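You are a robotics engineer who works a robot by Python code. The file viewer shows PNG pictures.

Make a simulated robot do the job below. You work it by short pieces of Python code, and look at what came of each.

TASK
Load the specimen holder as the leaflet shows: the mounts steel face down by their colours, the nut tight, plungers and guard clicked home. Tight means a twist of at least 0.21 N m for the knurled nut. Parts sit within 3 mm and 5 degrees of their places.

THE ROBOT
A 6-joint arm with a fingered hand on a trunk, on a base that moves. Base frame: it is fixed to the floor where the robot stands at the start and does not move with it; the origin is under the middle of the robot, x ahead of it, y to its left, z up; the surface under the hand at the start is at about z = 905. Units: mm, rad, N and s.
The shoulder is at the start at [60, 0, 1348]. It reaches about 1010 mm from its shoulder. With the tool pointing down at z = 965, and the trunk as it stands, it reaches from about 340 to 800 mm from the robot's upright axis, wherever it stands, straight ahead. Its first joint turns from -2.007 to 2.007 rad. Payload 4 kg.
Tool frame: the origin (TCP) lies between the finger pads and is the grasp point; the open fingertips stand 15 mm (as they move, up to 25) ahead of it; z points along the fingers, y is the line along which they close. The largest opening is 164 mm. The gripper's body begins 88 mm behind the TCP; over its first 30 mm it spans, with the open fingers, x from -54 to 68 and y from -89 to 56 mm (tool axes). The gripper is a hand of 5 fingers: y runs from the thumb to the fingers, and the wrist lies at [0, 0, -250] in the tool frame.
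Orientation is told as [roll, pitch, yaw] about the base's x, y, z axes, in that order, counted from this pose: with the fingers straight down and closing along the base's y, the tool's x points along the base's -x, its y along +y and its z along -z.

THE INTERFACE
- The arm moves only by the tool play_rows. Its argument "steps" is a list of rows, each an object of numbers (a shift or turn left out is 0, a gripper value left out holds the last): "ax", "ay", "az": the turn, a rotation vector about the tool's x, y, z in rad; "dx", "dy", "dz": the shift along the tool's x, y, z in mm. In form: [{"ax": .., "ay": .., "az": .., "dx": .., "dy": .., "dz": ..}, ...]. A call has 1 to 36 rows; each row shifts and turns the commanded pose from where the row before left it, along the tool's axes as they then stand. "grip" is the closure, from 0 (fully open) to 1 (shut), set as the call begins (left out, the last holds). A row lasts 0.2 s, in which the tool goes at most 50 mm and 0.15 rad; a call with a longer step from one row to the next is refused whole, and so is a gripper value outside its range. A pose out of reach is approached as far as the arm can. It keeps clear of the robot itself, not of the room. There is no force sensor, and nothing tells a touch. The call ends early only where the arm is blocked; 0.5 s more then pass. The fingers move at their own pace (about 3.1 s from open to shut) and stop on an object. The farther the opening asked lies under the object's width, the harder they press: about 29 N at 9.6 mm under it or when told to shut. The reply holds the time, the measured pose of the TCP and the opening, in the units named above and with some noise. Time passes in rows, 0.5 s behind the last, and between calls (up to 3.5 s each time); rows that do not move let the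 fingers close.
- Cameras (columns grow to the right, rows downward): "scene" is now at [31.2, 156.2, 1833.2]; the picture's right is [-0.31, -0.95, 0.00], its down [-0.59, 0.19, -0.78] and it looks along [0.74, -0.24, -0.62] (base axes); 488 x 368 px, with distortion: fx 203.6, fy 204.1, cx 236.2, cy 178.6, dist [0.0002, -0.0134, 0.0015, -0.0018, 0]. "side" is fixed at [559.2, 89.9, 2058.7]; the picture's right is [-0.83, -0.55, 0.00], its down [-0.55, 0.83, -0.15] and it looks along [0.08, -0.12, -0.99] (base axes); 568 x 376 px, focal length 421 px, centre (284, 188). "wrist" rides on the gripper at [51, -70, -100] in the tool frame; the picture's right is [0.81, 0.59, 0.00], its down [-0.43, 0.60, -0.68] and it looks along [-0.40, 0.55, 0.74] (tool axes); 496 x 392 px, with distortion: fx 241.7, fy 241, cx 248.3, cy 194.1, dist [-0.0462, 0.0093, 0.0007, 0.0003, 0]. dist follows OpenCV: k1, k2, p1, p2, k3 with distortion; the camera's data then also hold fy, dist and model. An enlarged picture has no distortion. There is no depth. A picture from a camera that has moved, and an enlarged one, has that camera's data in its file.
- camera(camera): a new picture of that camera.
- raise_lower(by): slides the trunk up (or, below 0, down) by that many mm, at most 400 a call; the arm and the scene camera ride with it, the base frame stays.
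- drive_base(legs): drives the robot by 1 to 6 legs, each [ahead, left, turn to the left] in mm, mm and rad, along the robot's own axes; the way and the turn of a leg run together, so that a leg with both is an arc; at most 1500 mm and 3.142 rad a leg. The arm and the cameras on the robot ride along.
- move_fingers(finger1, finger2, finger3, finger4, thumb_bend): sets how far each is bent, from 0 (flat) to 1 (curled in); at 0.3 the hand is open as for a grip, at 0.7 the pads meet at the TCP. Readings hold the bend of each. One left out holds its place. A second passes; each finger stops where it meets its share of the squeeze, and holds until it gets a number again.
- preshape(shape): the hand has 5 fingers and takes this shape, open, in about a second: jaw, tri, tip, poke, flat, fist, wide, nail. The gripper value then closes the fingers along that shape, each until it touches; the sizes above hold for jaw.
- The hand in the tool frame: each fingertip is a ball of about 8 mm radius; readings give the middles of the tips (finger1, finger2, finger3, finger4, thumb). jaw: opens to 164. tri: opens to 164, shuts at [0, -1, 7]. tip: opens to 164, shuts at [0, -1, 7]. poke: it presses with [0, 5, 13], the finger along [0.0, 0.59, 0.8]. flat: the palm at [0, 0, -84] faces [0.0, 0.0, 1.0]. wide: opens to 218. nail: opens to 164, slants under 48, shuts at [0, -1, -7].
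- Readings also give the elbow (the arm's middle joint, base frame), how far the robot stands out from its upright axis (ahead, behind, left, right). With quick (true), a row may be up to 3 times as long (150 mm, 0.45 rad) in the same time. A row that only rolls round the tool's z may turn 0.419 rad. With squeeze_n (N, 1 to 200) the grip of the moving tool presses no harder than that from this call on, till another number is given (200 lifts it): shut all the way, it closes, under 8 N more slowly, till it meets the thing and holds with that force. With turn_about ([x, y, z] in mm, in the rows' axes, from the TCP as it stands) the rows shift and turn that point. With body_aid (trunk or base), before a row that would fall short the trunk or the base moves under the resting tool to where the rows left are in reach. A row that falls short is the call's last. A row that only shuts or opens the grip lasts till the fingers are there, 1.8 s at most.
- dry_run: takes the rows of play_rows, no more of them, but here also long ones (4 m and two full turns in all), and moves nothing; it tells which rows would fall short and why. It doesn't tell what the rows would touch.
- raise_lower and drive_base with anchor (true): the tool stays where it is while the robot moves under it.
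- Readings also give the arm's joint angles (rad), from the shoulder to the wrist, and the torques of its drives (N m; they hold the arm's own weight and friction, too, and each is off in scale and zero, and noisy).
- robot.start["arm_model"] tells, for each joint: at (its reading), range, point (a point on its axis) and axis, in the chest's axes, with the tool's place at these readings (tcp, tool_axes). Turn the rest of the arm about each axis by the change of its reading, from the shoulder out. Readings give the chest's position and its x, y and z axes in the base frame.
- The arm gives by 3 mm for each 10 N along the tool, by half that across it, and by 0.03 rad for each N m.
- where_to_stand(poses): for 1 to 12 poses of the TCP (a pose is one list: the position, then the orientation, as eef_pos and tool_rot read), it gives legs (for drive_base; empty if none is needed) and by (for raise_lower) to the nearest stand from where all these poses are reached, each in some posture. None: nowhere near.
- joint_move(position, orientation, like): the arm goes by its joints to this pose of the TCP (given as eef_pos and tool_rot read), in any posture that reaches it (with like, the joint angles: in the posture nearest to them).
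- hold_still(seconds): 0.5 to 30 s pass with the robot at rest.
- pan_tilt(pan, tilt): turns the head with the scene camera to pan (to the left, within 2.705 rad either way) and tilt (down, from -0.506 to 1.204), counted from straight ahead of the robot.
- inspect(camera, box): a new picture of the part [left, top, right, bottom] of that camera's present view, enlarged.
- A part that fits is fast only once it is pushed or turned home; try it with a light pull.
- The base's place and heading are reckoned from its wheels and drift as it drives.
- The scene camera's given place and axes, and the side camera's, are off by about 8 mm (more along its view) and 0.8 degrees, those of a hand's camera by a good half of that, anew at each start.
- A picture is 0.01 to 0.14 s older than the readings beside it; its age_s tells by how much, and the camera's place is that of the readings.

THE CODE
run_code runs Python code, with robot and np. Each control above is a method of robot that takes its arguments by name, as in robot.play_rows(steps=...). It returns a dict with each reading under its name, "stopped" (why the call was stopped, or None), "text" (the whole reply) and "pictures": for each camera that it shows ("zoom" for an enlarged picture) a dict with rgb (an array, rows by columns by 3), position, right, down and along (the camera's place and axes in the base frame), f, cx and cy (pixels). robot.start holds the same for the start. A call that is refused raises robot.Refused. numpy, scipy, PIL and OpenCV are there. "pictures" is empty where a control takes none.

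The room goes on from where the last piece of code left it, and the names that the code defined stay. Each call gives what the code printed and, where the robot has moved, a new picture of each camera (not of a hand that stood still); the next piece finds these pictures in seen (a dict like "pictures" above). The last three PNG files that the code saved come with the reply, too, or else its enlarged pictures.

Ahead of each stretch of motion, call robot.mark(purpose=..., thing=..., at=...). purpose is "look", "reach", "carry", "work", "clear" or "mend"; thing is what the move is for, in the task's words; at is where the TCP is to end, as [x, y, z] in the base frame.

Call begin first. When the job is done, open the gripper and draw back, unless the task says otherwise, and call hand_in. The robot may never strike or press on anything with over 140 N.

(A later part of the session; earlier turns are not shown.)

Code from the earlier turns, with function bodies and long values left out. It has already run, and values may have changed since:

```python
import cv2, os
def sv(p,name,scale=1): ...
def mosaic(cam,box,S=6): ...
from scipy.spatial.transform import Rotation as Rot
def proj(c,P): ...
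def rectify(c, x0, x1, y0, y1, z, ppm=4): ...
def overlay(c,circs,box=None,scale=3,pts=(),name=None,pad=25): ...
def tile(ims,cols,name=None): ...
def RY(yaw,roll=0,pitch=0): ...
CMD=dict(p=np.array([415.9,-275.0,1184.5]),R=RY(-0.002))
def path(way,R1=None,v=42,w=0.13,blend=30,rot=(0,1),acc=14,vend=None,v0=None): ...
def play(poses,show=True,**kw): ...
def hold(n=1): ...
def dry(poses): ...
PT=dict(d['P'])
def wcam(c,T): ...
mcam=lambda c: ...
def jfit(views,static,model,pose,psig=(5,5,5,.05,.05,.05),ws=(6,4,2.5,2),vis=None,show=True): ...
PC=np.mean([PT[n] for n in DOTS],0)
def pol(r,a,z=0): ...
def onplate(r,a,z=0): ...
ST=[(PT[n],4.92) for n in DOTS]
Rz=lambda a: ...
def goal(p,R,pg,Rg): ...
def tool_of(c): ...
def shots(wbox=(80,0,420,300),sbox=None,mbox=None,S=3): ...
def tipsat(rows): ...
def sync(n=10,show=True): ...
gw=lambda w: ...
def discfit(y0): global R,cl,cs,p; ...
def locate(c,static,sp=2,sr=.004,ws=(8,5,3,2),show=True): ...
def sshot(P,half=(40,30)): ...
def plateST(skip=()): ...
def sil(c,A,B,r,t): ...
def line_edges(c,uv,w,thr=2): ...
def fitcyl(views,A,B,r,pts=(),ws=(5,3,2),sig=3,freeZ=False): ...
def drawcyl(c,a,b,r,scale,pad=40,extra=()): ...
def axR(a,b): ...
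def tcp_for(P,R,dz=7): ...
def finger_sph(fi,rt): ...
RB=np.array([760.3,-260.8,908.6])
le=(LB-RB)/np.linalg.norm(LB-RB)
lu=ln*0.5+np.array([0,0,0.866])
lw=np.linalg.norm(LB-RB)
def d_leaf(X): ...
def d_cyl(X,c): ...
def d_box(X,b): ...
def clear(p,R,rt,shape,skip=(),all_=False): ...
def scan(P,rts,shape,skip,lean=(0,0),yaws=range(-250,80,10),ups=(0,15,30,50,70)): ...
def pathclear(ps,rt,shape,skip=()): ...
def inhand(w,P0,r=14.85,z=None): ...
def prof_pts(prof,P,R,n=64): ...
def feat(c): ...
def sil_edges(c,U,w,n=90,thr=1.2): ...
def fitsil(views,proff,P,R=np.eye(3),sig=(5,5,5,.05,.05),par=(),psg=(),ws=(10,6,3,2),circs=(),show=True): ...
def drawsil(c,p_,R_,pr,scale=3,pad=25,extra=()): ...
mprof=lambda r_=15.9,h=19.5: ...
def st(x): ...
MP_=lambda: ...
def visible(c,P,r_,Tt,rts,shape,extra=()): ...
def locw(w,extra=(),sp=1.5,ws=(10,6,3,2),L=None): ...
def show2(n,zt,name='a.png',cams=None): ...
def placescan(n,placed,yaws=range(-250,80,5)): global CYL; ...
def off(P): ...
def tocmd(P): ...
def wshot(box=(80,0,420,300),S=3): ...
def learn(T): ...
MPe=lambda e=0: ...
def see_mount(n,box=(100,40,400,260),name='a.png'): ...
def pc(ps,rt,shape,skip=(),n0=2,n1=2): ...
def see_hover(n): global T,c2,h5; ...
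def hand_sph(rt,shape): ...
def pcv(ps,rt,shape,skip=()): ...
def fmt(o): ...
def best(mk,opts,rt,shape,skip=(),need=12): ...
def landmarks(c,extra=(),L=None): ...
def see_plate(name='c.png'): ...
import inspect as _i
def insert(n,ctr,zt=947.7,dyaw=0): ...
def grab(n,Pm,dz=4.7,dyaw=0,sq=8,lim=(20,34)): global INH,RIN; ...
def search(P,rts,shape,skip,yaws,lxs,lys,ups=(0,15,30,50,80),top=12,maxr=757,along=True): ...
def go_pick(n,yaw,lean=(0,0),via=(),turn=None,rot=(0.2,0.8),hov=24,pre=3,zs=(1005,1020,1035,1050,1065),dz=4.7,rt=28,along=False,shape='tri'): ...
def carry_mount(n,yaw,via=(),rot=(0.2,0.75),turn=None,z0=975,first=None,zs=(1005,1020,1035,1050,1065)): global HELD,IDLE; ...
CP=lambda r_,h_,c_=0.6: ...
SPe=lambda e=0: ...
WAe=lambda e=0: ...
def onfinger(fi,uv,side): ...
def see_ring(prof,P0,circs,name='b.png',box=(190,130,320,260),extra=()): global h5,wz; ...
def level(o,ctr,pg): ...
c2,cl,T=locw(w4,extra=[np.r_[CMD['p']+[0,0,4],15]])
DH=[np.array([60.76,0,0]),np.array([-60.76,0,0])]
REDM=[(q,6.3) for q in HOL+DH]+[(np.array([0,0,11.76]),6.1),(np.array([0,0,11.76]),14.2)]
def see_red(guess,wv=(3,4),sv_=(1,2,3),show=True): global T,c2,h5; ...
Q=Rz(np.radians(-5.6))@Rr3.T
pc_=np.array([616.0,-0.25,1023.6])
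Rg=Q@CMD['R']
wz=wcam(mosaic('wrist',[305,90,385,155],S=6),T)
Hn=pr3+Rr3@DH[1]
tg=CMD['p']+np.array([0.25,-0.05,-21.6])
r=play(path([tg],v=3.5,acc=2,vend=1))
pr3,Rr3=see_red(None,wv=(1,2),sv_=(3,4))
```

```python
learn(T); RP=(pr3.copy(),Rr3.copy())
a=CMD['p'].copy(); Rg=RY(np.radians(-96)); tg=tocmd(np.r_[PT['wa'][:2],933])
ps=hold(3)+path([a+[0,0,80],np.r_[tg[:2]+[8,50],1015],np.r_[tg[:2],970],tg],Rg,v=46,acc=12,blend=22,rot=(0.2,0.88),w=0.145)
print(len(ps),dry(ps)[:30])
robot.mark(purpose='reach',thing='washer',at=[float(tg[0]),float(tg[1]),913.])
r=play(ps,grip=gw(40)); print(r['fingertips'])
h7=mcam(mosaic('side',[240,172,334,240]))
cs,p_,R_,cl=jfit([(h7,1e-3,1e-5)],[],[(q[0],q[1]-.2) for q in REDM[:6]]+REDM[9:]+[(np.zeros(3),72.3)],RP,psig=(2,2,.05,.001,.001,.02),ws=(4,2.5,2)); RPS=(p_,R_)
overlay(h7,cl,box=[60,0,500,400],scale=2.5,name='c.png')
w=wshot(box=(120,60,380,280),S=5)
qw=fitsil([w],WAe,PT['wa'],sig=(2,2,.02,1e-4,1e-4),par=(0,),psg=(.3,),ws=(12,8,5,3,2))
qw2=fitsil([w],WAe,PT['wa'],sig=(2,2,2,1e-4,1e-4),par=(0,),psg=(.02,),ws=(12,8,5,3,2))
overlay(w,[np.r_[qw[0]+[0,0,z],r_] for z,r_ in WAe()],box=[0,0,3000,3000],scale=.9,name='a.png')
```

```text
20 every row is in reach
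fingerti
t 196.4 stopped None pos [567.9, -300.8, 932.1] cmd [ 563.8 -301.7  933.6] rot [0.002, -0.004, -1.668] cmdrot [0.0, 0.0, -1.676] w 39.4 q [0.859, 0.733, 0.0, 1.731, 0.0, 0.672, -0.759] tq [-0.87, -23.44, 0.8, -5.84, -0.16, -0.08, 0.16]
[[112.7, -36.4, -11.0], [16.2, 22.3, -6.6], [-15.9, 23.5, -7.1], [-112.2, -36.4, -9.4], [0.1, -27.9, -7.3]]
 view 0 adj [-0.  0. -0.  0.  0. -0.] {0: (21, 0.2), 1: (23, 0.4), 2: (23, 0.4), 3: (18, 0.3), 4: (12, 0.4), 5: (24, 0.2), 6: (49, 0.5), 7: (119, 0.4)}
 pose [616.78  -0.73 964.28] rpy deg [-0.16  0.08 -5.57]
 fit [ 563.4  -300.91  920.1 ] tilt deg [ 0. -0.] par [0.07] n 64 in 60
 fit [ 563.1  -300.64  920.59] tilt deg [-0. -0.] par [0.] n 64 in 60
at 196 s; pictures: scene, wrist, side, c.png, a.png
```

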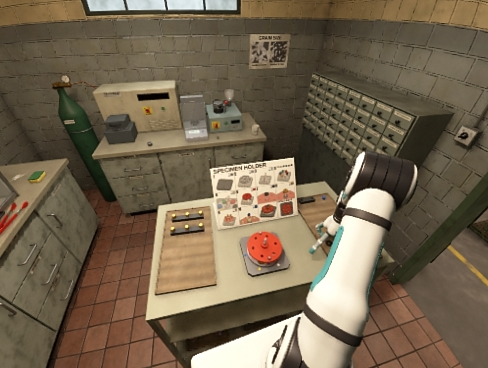

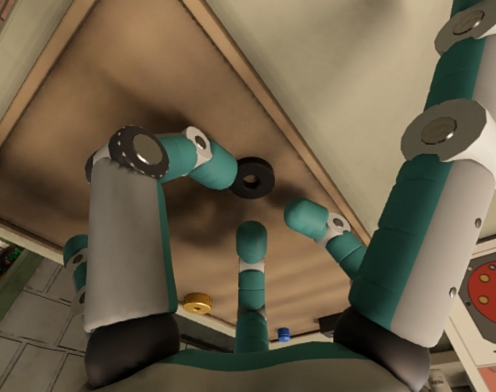

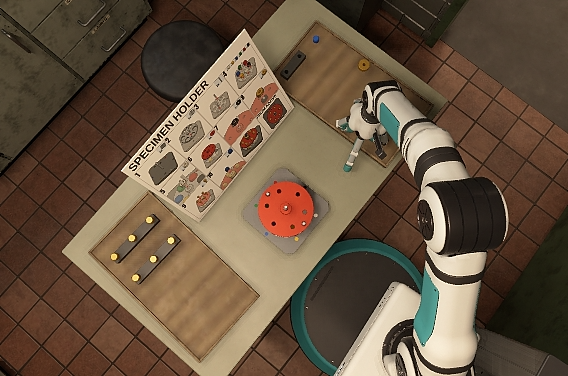

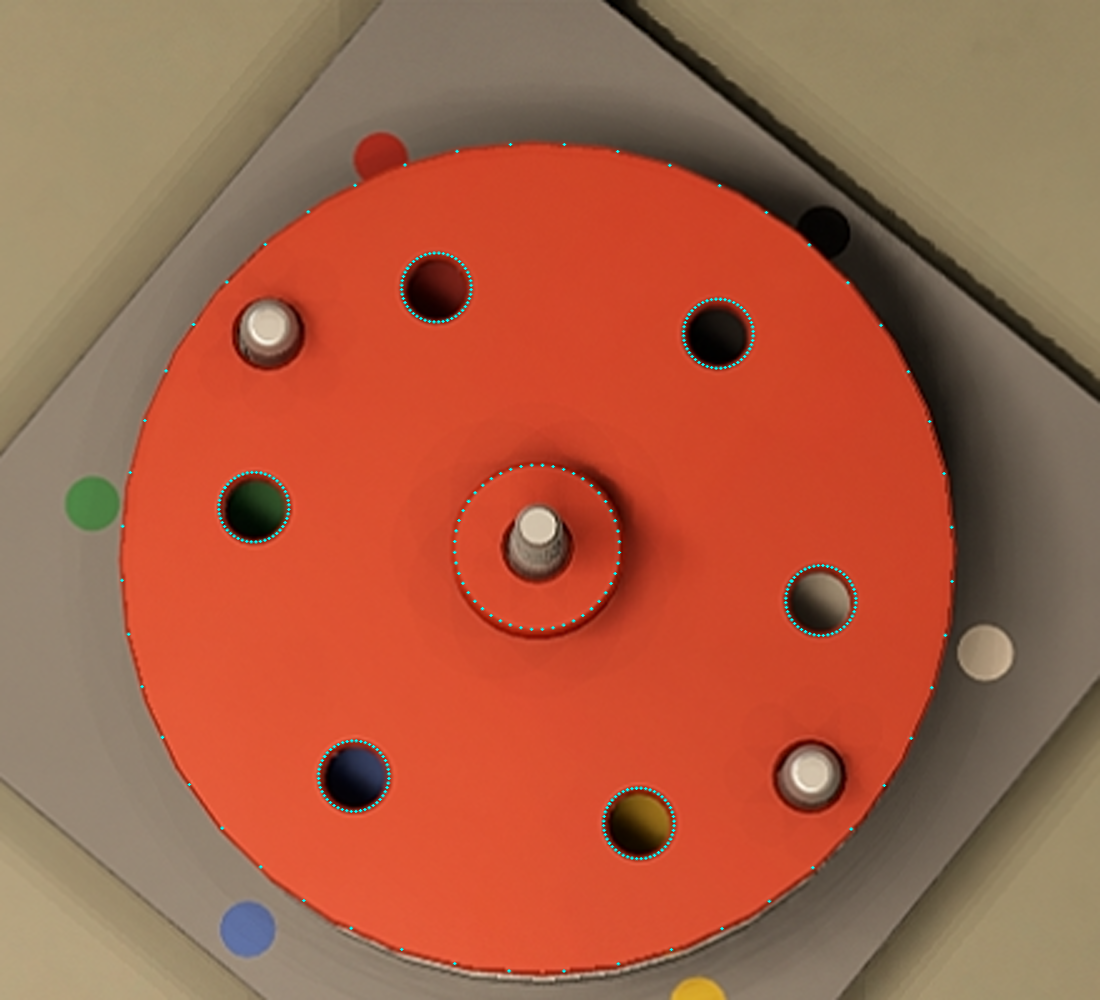

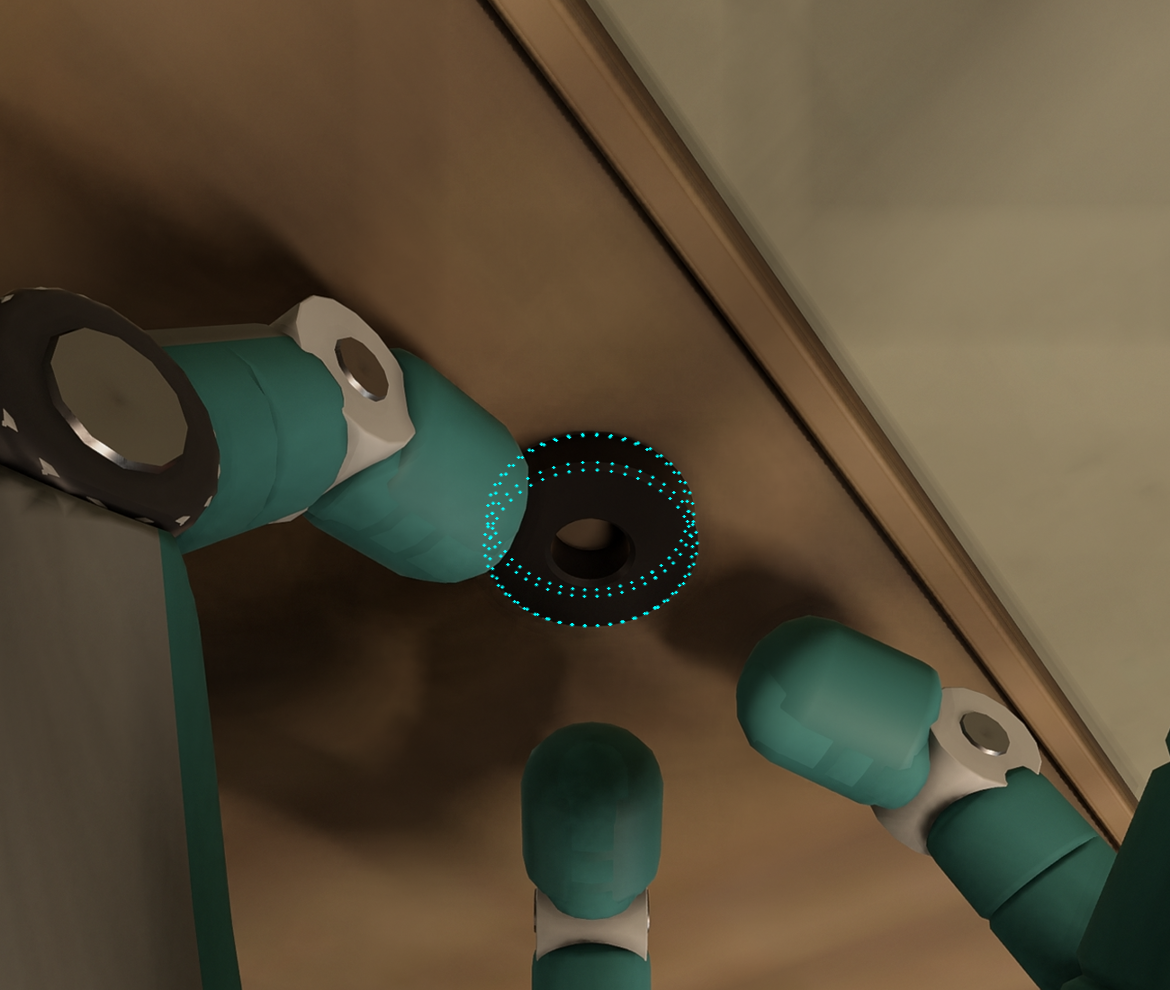

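```python
PT['wa']=(qw[0]+qw2[0])/2
tg=tocmd(np.r_[PT['wa'][:2],PT['wa'][2]-7.84-0.6])
r=play(path([tg+[0,0,10],tg],v=8,acc=3,blend=3,vend=1)); print(r['fingertips']); assert r['stopped'] is None
r=play(hold(1),grip=1.0,squeeze_n=5); print(r['fingertips']); assert r['stopped'] is None and 22<r['grip_width']<32
robot.mark(purpose='carry',thing='washer',at=[615.6,-0.2,977.])
a=CMD['p'].copy(); r=play([(a+[0,0,z],CMD['R']) for z in (5,13,21)]); print(r['fingertips'])
w=wshot(box=(150,100,350,280),S=6)
o=fitsil([w],WAe,CMD['p']+off(CMD['p'])+[0,0,7],sig=(2,2,2,.04,.04),par=(0,),psg=(.03,),ws=(14,9,5,3,2),circs=[(0,14.0),(0,6.3)]); print(o[0]-CMD['p']-off(CMD['p']))
sv(drawsil(w,*o,scale=2,pad=140),'a.png')
```

```text
t 197.7 stopped None pos [566.9, -298.9, 912.5] cmd [ 563.  -301.   912.5] rot [0.002, -0.004, -1.668] cmdrot [0.0, 0.0, -1.676] w 40.1 q [0.86, 0.773, 0.0, 1.724, -0.002, 0.639, -0.759] tq [-0.15, -20.21, 0.72, -5.29, -0.15, -0.31, 0.04]
[[112.7, -36.4, -11.0], [16.9, 22.9, -7.8], [-15.9, 23.2, -7.9], [-112.2, -36.4, -9.4], [-0.6, -27.6, -8.0]]
t 198.4 stopped None pos [567.3, -300.5, 913.5] cmd [ 563.  -301.   912.5] rot [0.004, -0.004, -1.668] cmdrot [0.0, 0.0, -1.676] w 29.4 q [0.86, 0.773, 0.0, 1.724, 0.0, 0.637, -0.761] tq [-0.61, -20.59, 0.72, -4.61, -0.13, 0.05, 0.08]
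[[112.7, -36.4, -11.0], [13.4, 18.1, -8.8], [-13.4, 17.1, -8.1], [-112.2, -36.4, -9.4], [0.4, -21.7, -8.7]]
t 199.5 stopped None pos [567.9, -299.7, 931.6] cmd [ 563.  -301.   933.5] rot [0.002, -0.004, -1.668] cmdrot [0.0, 0.0, -1.676] w 26.8 q [0.859, 0.731, 0.0, 1.735, 0.0, 0.67, -0.759] tq [-0.91, -22.52, 0.71, -6.19, -0.13, 0.05, 0.12]
[[100.0, -31.6, -0.2], [11.8, 16.9, -8.2], [-11.4, 17.0, -7.2], [-100.3, -32.0, -0.8], [0.0, -21.6, -7.9]]
 fit [ 561.97 -299.98  940.36] tilt deg [-0.66 -1.87] par [0.01] n 127 in 111
[-1.28  0.8   7.46]
at 200 s; pictures: scene, wrist, side, a.png
```

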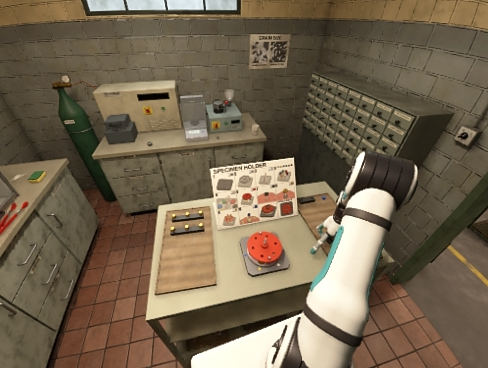

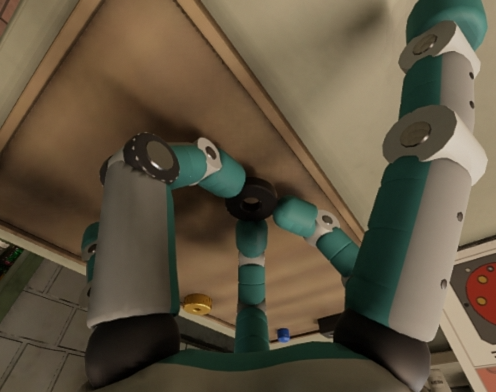

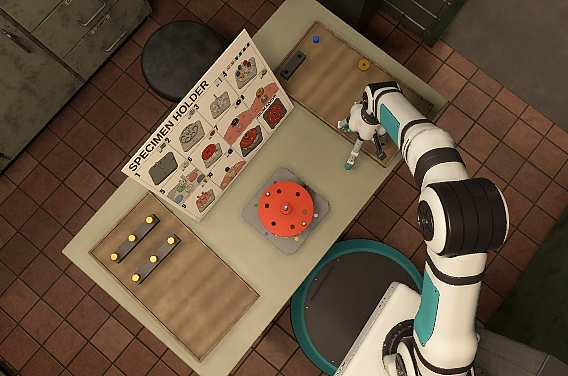

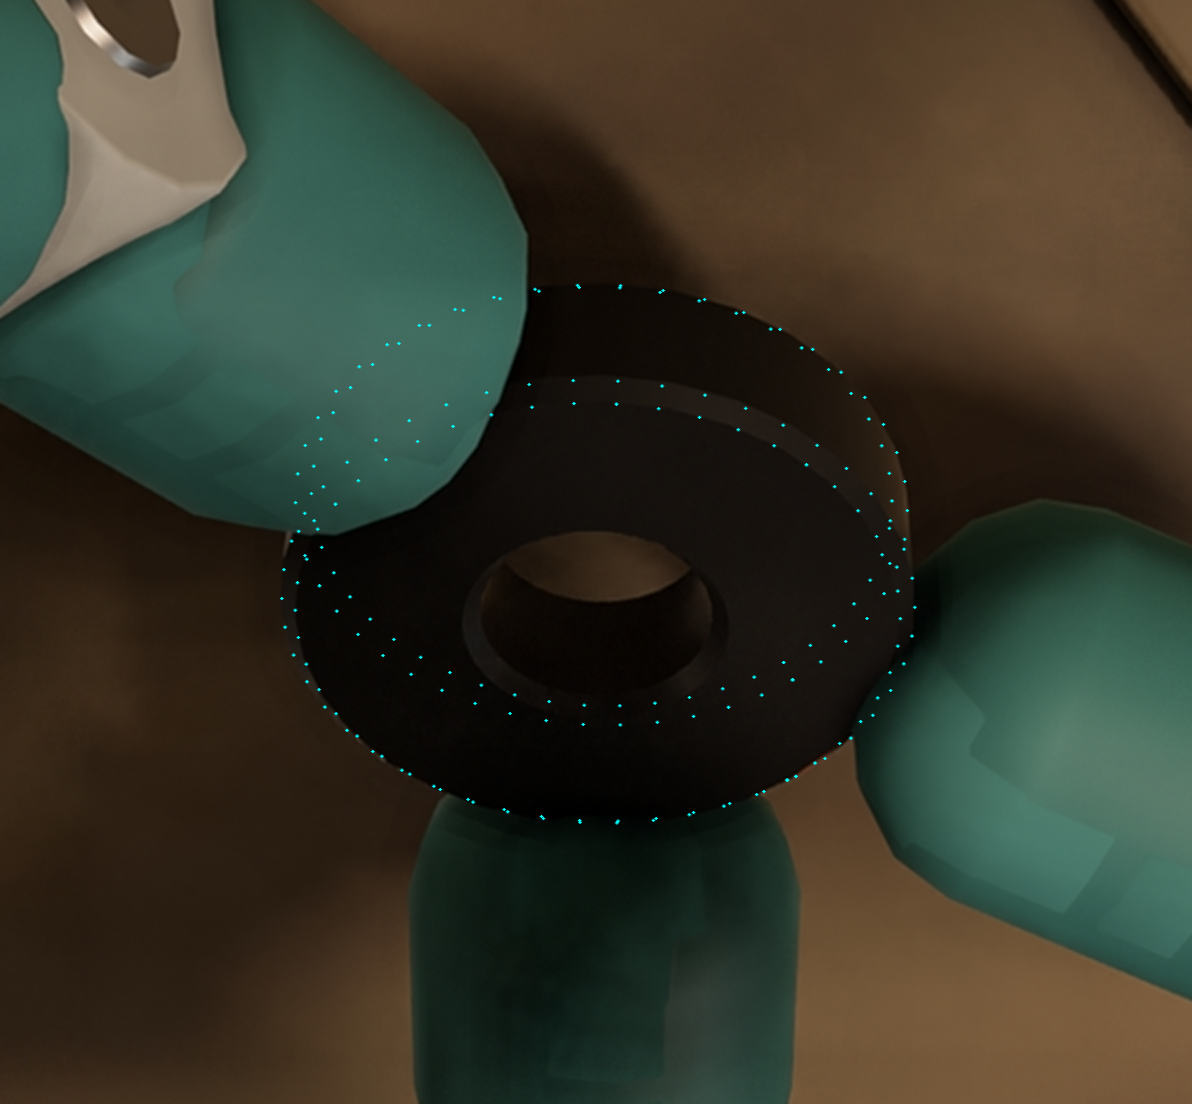

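```python
wn=wshot(box=(150,265,330,355),S=6)   # nut and cap, seen on the way
Tn=(CMD['p']+off(CMD['p']),CMD['R'].copy()); WIN=(Tn[1].T@(o[0]-Tn[0]),Tn[1].T@o[1])
Q=Rot.align_vectors([[0,0,1.]],[o[1][:,2]])[0].as_matrix(); Rg=Q@CMD['R']
STUD=np.array([615.55,-0.15,1011.0])
a=CMD['p'].copy(); tg=tocmd(np.r_[STUD[:2],STUD[2]+5+7.84]-Rg@WIN[0])
ps=path([a+[0,0,55],np.r_[tg[:2]+[-10,-60],1034],np.r_[tg[:2],1034],tg],Rg,v=42,acc=10,blend=40,rot=(0.12,0.85)); print(len(ps),dry(ps)[:25])
r=play(ps); print(r['fingertips']); assert r['stopped'] is None
def RL(): return [(RP[0]+RP[1]@q[0],q[1]) for q in REDM[:6]]+ST
w4=wshot(box=(40,0,460,280)); c2,cl,T=locw(w4,extra=[np.r_[CMD['p']+[0,0,4],16]],L=[(q[0],q[1]) for q in RL()[:6]]+[ST[2],ST[3]])
overlay(c2,cl,box=[0,0,2000,2000],scale=1,name='a.png')
o=see_ring(WAe,T[0]+T[1]@WIN[0],[(0,14.0),(0,6.3)])
print('centre off stud',(o[0]-o[1][:,2]*3.9)-STUD)
```

```text
13 every row is in reach
fin
t 203.1 stopped None pos [618.0, -0.0, 1015.3] cmd [ 616.1   -1.8 1016.3] rot [-0.006, -0.035, -1.67] cmdrot [-0.008, -0.034, -1.675] w 27.0 q [0.26, 0.319, 0.0, 2.162, -0.056, 0.661, -0.115] tq [-0.58, -16.42, 0.78, -5.71, -0.1, -0.01, 0.06]
[[93.9, -29.8, 2.8], [11.8, 16.9, -8.2], [-12.5, 17.4, -8.1], [-93.9, -31.6, 1.8], [0.0, -21.6, -7.9]]
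 located: shift [-0.22 -0.14 -0.77] turn [-0.83 -1.79  0.42] {0: (33, 0.3), 1: (34, 0.4), 2: (28, 0.5), 3: (29, 0.3), 4: (26, 1.0)}
 tool [ 616.73   -1.39 1015.81] cmd [ 616.14   -1.81 1016.35] [ 1.87 -0.64  0.35]
 fit [ 616.14   -1.09 1022.52] tilt deg [-0.07 -0.62] par [-0.] n 121 in 102
 fit [ 616.3    -1.23 1022.32] tilt deg [-0.05 -0.45] par [0.01] n 224 in 183
centre off stud [ 0.76 -1.05  7.42]
at 203 s; pictures: scene, wrist, side, a.png, b.png
```

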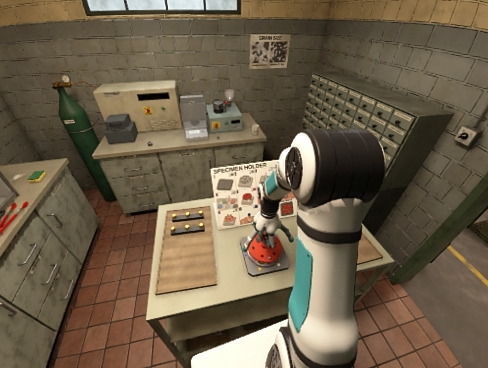

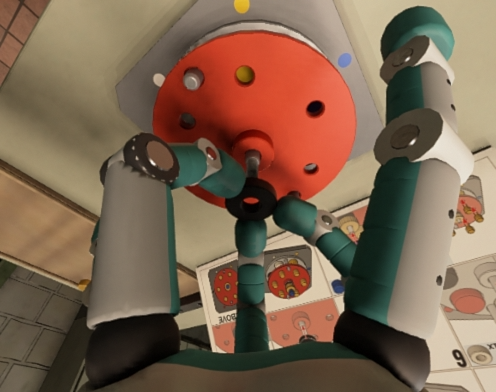

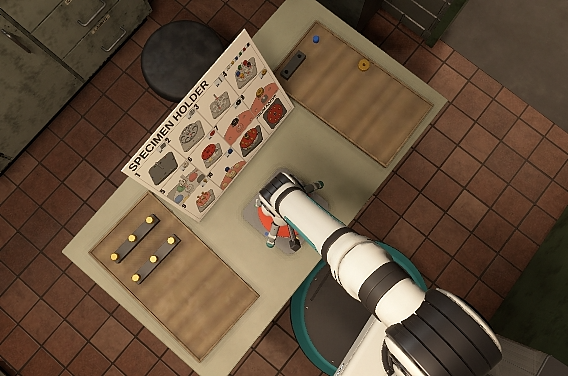

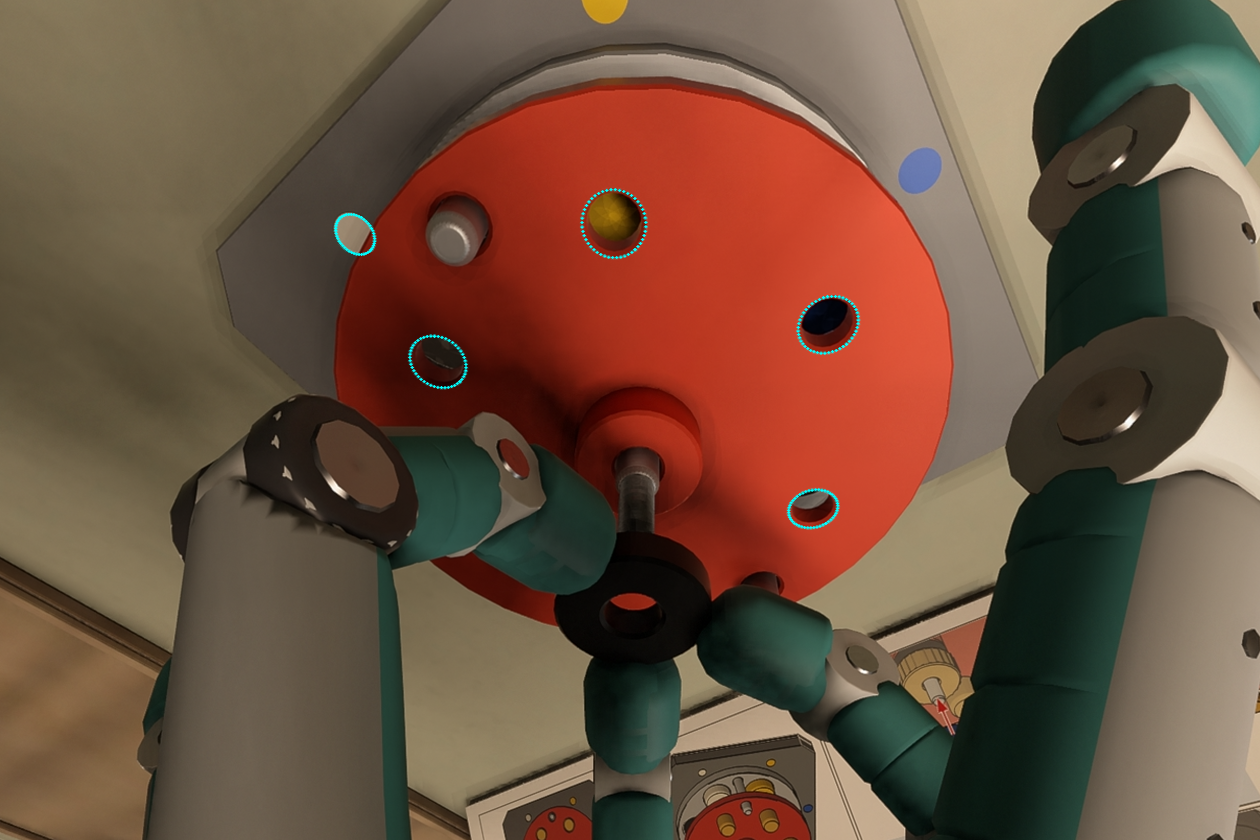

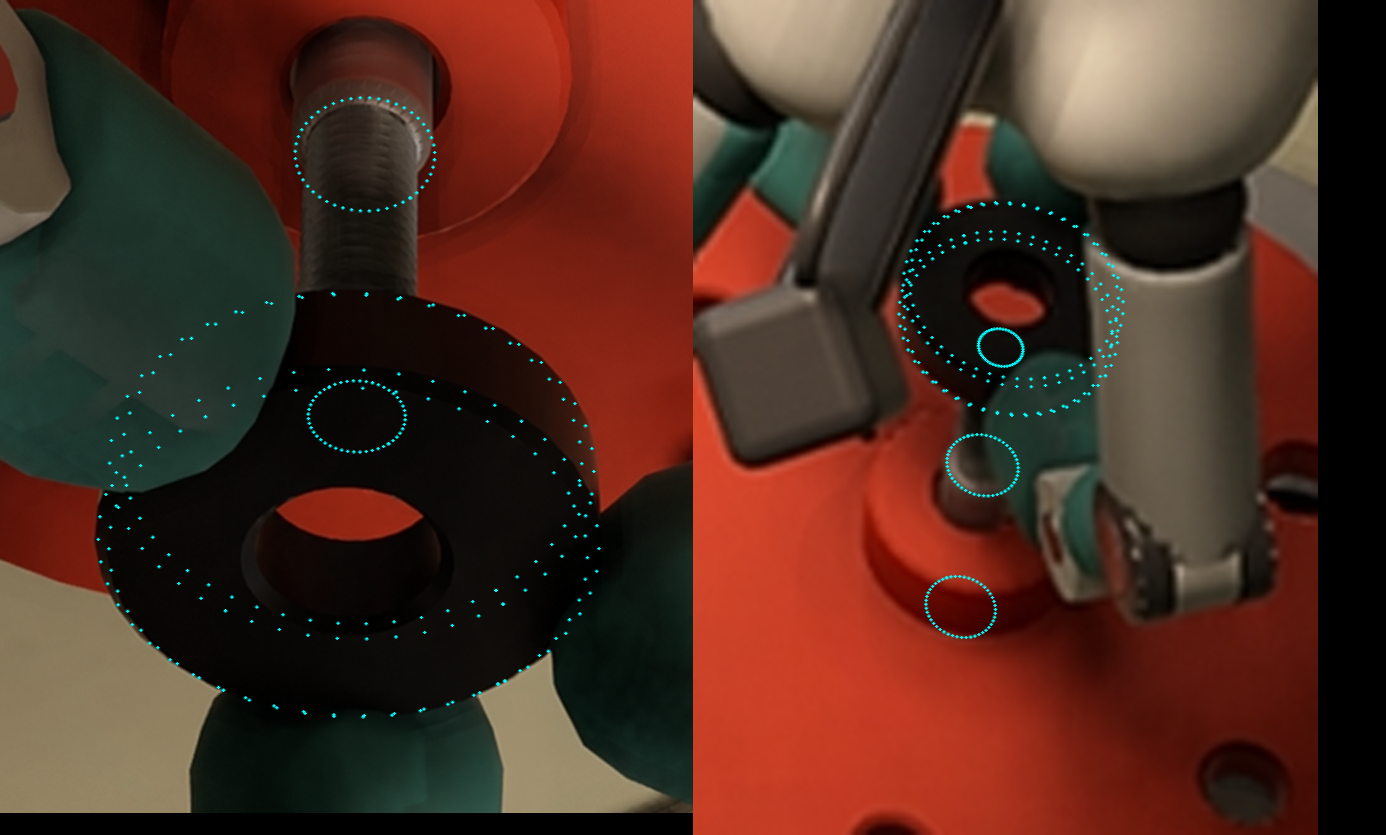

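```python
d_=np.array([-0.45,0.95,984.2-o[0][2]])
r=play(path([CMD['p']+np.r_[d_[:2],-1.5],CMD['p']+d_],v=7,acc=2.5,blend=1,vend=1)); assert r['stopped'] is None; print(r['fingertips'])
w4=wshot(box=(40,0,460,280)); c2,cl,T=locw(w4,extra=[np.r_[CMD['p']+[0,0,4],16]],L=RL()[:6]+[ST[3],ST[4]]); learn(T)
o=see_ring(WAe,T[0]+T[1]@WIN[0]-[0,0,.8],[(0,14.0)])
PT['nut']=np.array([663.1,-470.8,926.3]); PT['cap']=np.array([820.4,-461.9,927.4])
h=mcam(mosaic('side',[300,25,385,85]))
tile([overlay(wn,[np.r_[PT['nut'],16],np.r_[PT['nut'][:2],912.5,16],np.r_[PT['cap'],8.5],np.r_[PT['cap'][:2],912.5,8.5]],box=[0,0,2000,2000],scale=1.3),overlay(h,[np.r_[PT['nut'],16],np.r_[PT['nut'][:2],912.5,16],np.r_[PT['cap'],8.5],np.r_[PT['cap'][:2],912.5,8.5]],box=[0,0,2000,2000],scale=2.4)],1,'a.png')
```

```text
t 205.0 stopped None pos [618.4, 1.3, 976.4] cmd [615.7  -0.9 978.2] rot [-0.006, -0.035, -1.67] cmdrot [-0.008, -0.034, -1.675] w 26.9 q [0.258, 0.408, 0.0, 2.166, -0.065, 0.569, -0.103] tq [-1.1, -16.29, 0.73, -5.57, -0.17, -0.06, 0.15]
[[93.9, -29.8, 2.8], [11.8, 16.9, -8.2], [-12.7, 17.1, -8.5], [-93.1, -30.7, 2.8], [0.0, -21.6, -7.9]]
 located: shift [-0.51 -0.3  -0.82] turn [-1.63 -4.18 -0.92] {0: (30, 1.4), 1: (26, 0.8), 2: (35, 0.4), 3: (26, 0.3), 4: (36, 0.2)}
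 tool [616.14  -0.77 977.87] cmd [615.69  -0.86 978.23] [ 4.33 -1.18 -1.07]
 fit [614.63   0.39 985.56] tilt deg [ 0.12 -0.42] par [0.01] n 89 in 64
 fit [614.53   0.5  985.72] tilt deg [ 0.14 -0.55] par [0.01] n 161 in 120
at 205 s; pictures: scene, wrist, side, b.png, a.png
```

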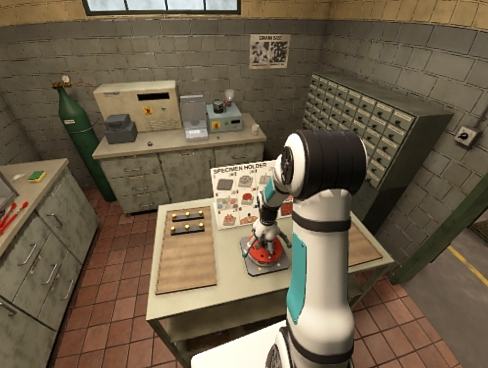

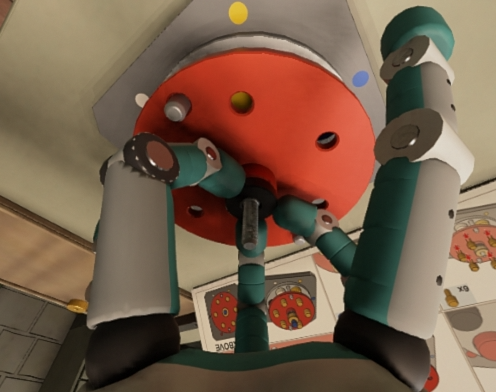

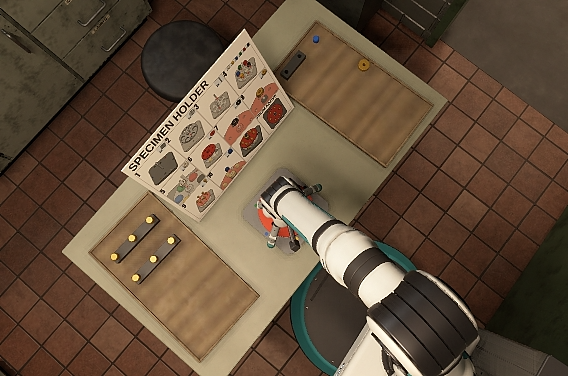

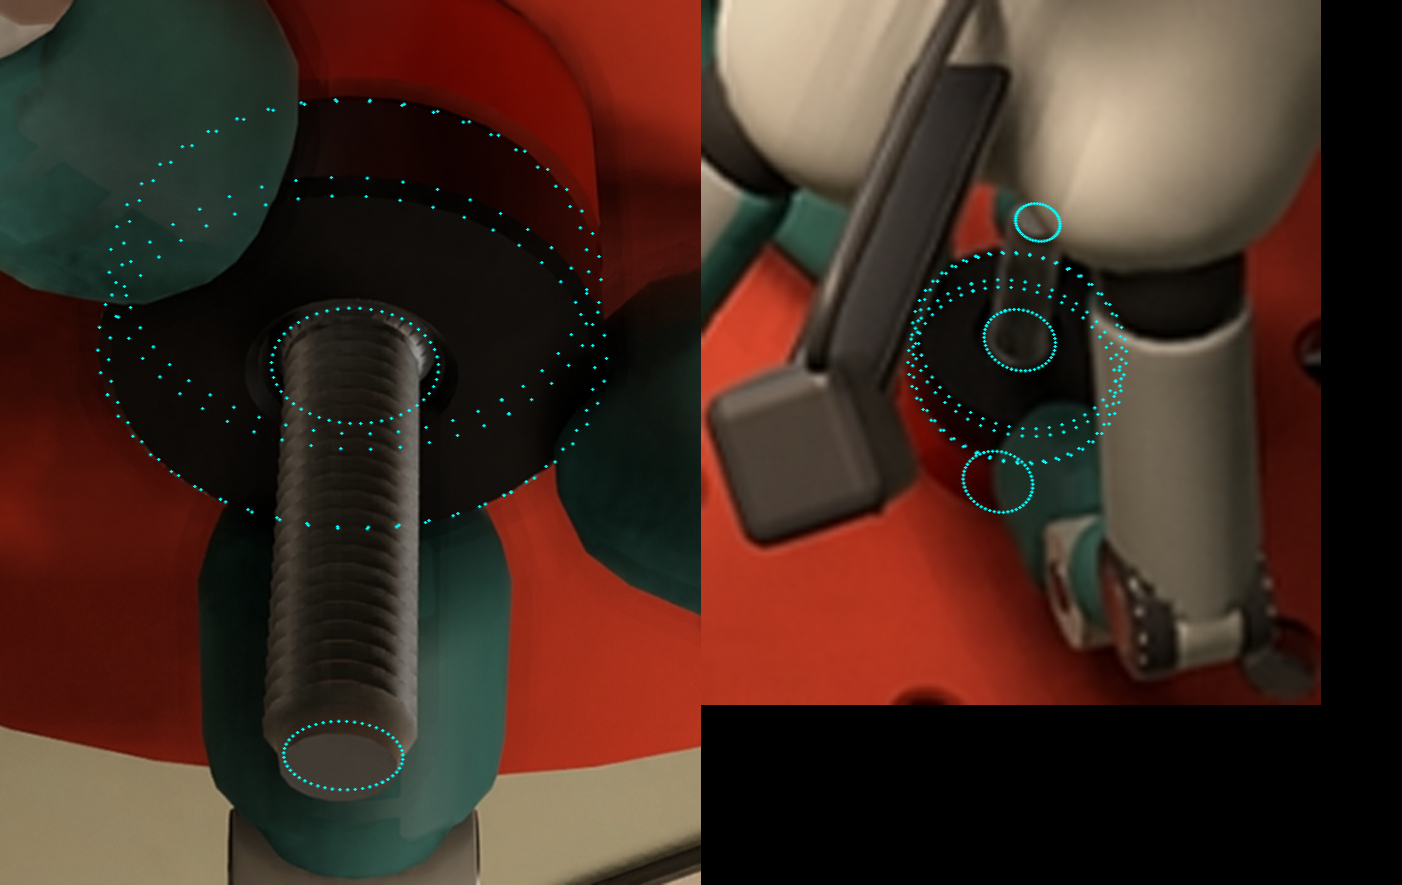

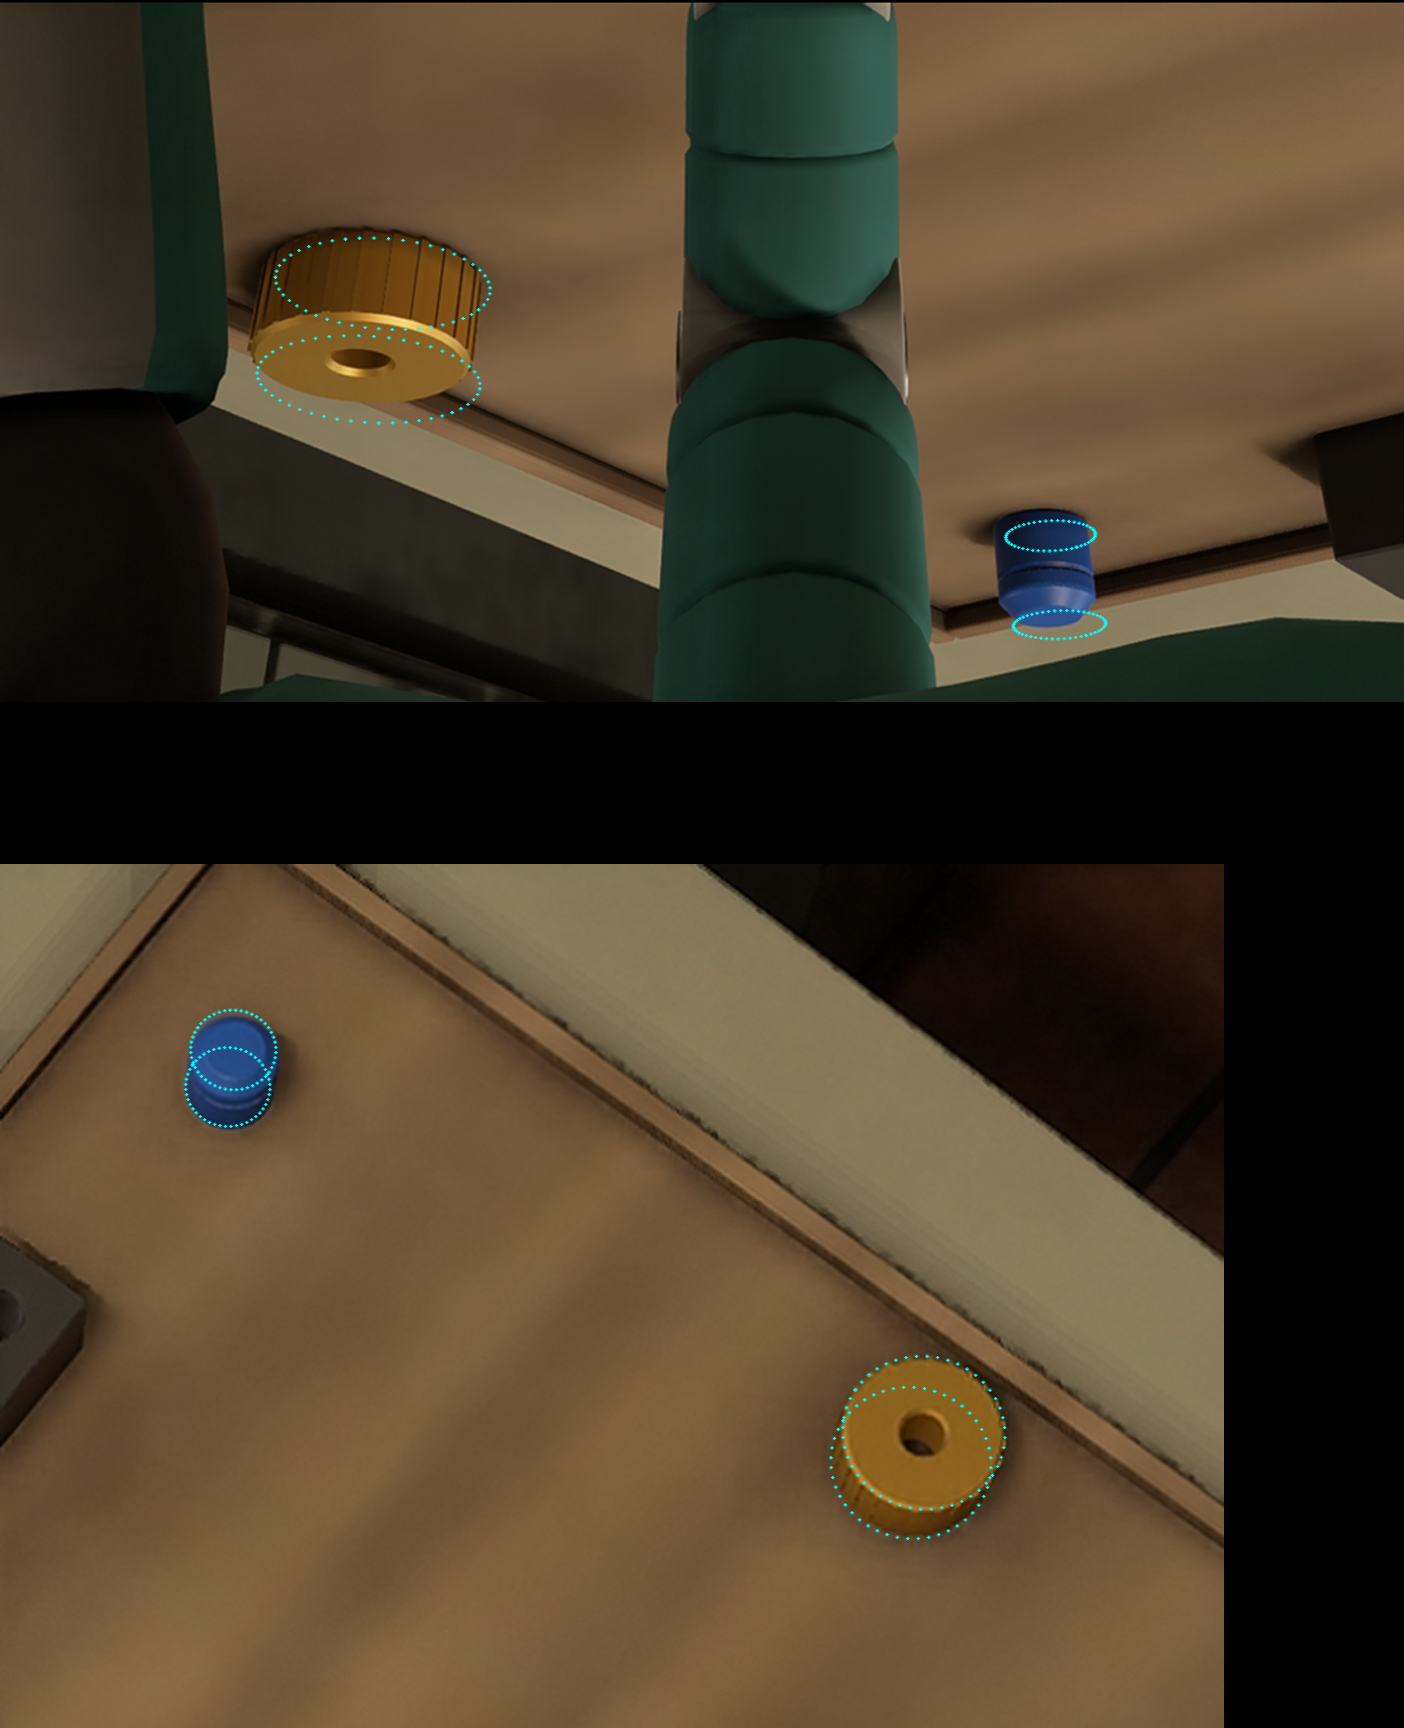

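```python
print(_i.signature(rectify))
h=mcam(mosaic('side',[120,25,300,225]))
c_=RB+le*lw/2+lu*148
u_=[RB+le*a_+lu*b_ for a_,b_ in ((lw,297),(0,297),(0,0),(lw,0))]
src=np.float32(proj(h,np.array(u_))); Wd,Hd=1680,1188
Hm=cv2.getPerspectiveTransform(src,np.float32([[0,0],[Wd,0],[Wd,Hd],[0,Hd]]))
sv(cv2.warpPerspective(h['rgb'],Hm,(Wd,Hd),flags=cv2.INTER_CUBIC),'a.png')
wl=mosaic('wrist',[190,250,496,392],S=5); sv(np.ascontiguousarray(wl['rgb'][::-1,::-1]),'b.png')
```

```text
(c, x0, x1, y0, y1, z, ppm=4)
at 205 s; pictures: a.png, b.png
```

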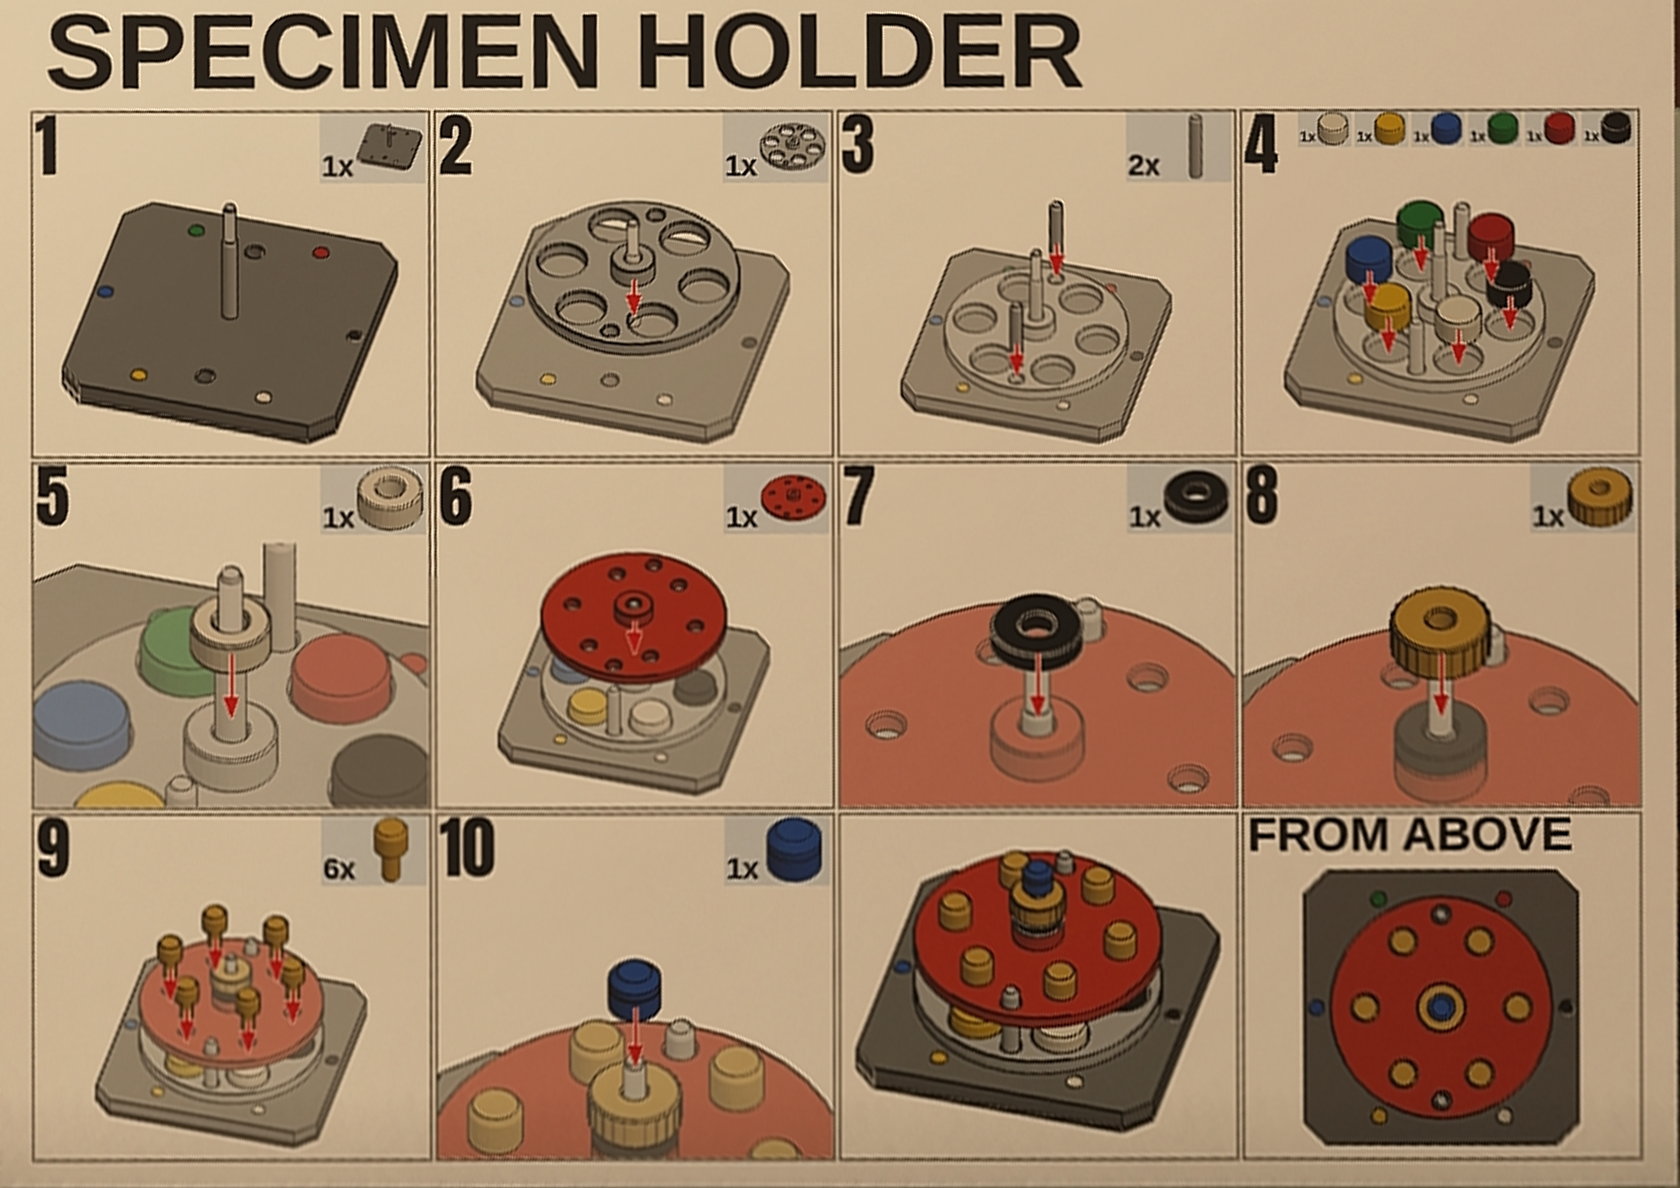

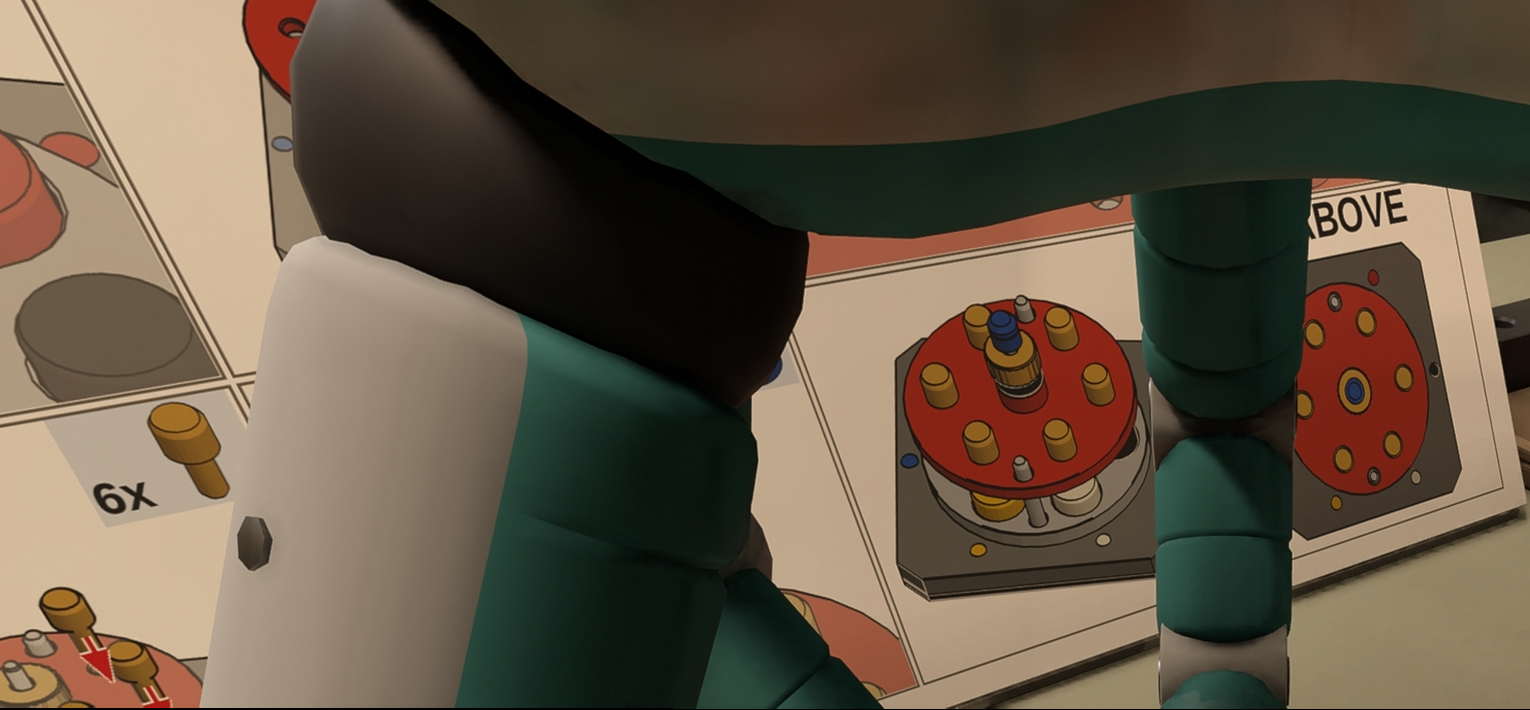

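```python
PT['nut']=np.array([662.8,-471.3,925.0])
a=CMD['p'].copy(); Rg=RY(np.radians(-78)); tg=tocmd(np.r_[PT['nut'][:2],938])
ps=hold(3)+path([a+[0,0,68],np.r_[tg[:2]+[-8,60],1015],np.r_[tg[:2],972],tg],Rg,v=46,acc=12,blend=22,rot=(0.2,0.8),w=0.145)
t_=dry(ps+[(tg-[0,0,26],Rg)]); print(len(ps),t_[:200])
assert 'every row' in t_
robot.mark(purpose='reach',thing='knurled nut',at=[float(tg[0]),float(tg[1]),913.])
r=play(ps,grip=gw(42)); print(r['fingertips'])
h7=mcam(mosaic('side',[260,187,314,230])); sv(cv2.resize(h7['rgb'],None,fx=3,fy=3,interpolation=cv2.INTER_CUBIC),'c.png')
w=wshot(box=(170,110,330,250),S=6)
NUe=lambda e=0,h_=11.76:CP(15.7+e,h_,0.9)
qn=fitsil([w],lambda e,h_:NUe(e,h_),PT['nut'],sig=(3,3,.5,1e-4,1e-4),par=(0,12),psg=(.5,1.5),ws=(14,8,5,3,2))
sv(drawsil(w,*qn,scale=2.4,pad=100),'a.png')
```

```text
19 every row is in reach
fingertips at the last pose, as now bent (base frame): [[618.0, -384.0, 909.0], [682.0, -454.0, 920.0], [687.0, -478.0, 920.0], [658.0, -567.0, 909.0], [647.0, -474.0, 920.0]]
t 210.9 stopped None pos [667.2, -469.6, 938.6] cmd [ 662.5 -471.6  938.5] rot [-0.002, 0.0, -1.356] cmdrot [0.0, 0.0, -1.361] w 41.3 q [0.906, 1.306, 0.0, 0.618, -0.002, 1.218, -1.119] tq [-0.81, -30.84, 0.77, -7.92, -0.16, -0.07, 0.13]
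[[113.3, -36.3, -11.3], [17.2, 23.6, -8.7], [-17.1, 22.2, -6.8], [-111.0, -36.0, -9.4], [0.6, -29.5, -7.7]]
 fit [ 660.65 -470.34  924.94] tilt deg [0. 0.] par [ 0.05 11.15] n 41 in 34
at 211 s; pictures: scene, wrist, side, c.png, a.png
```

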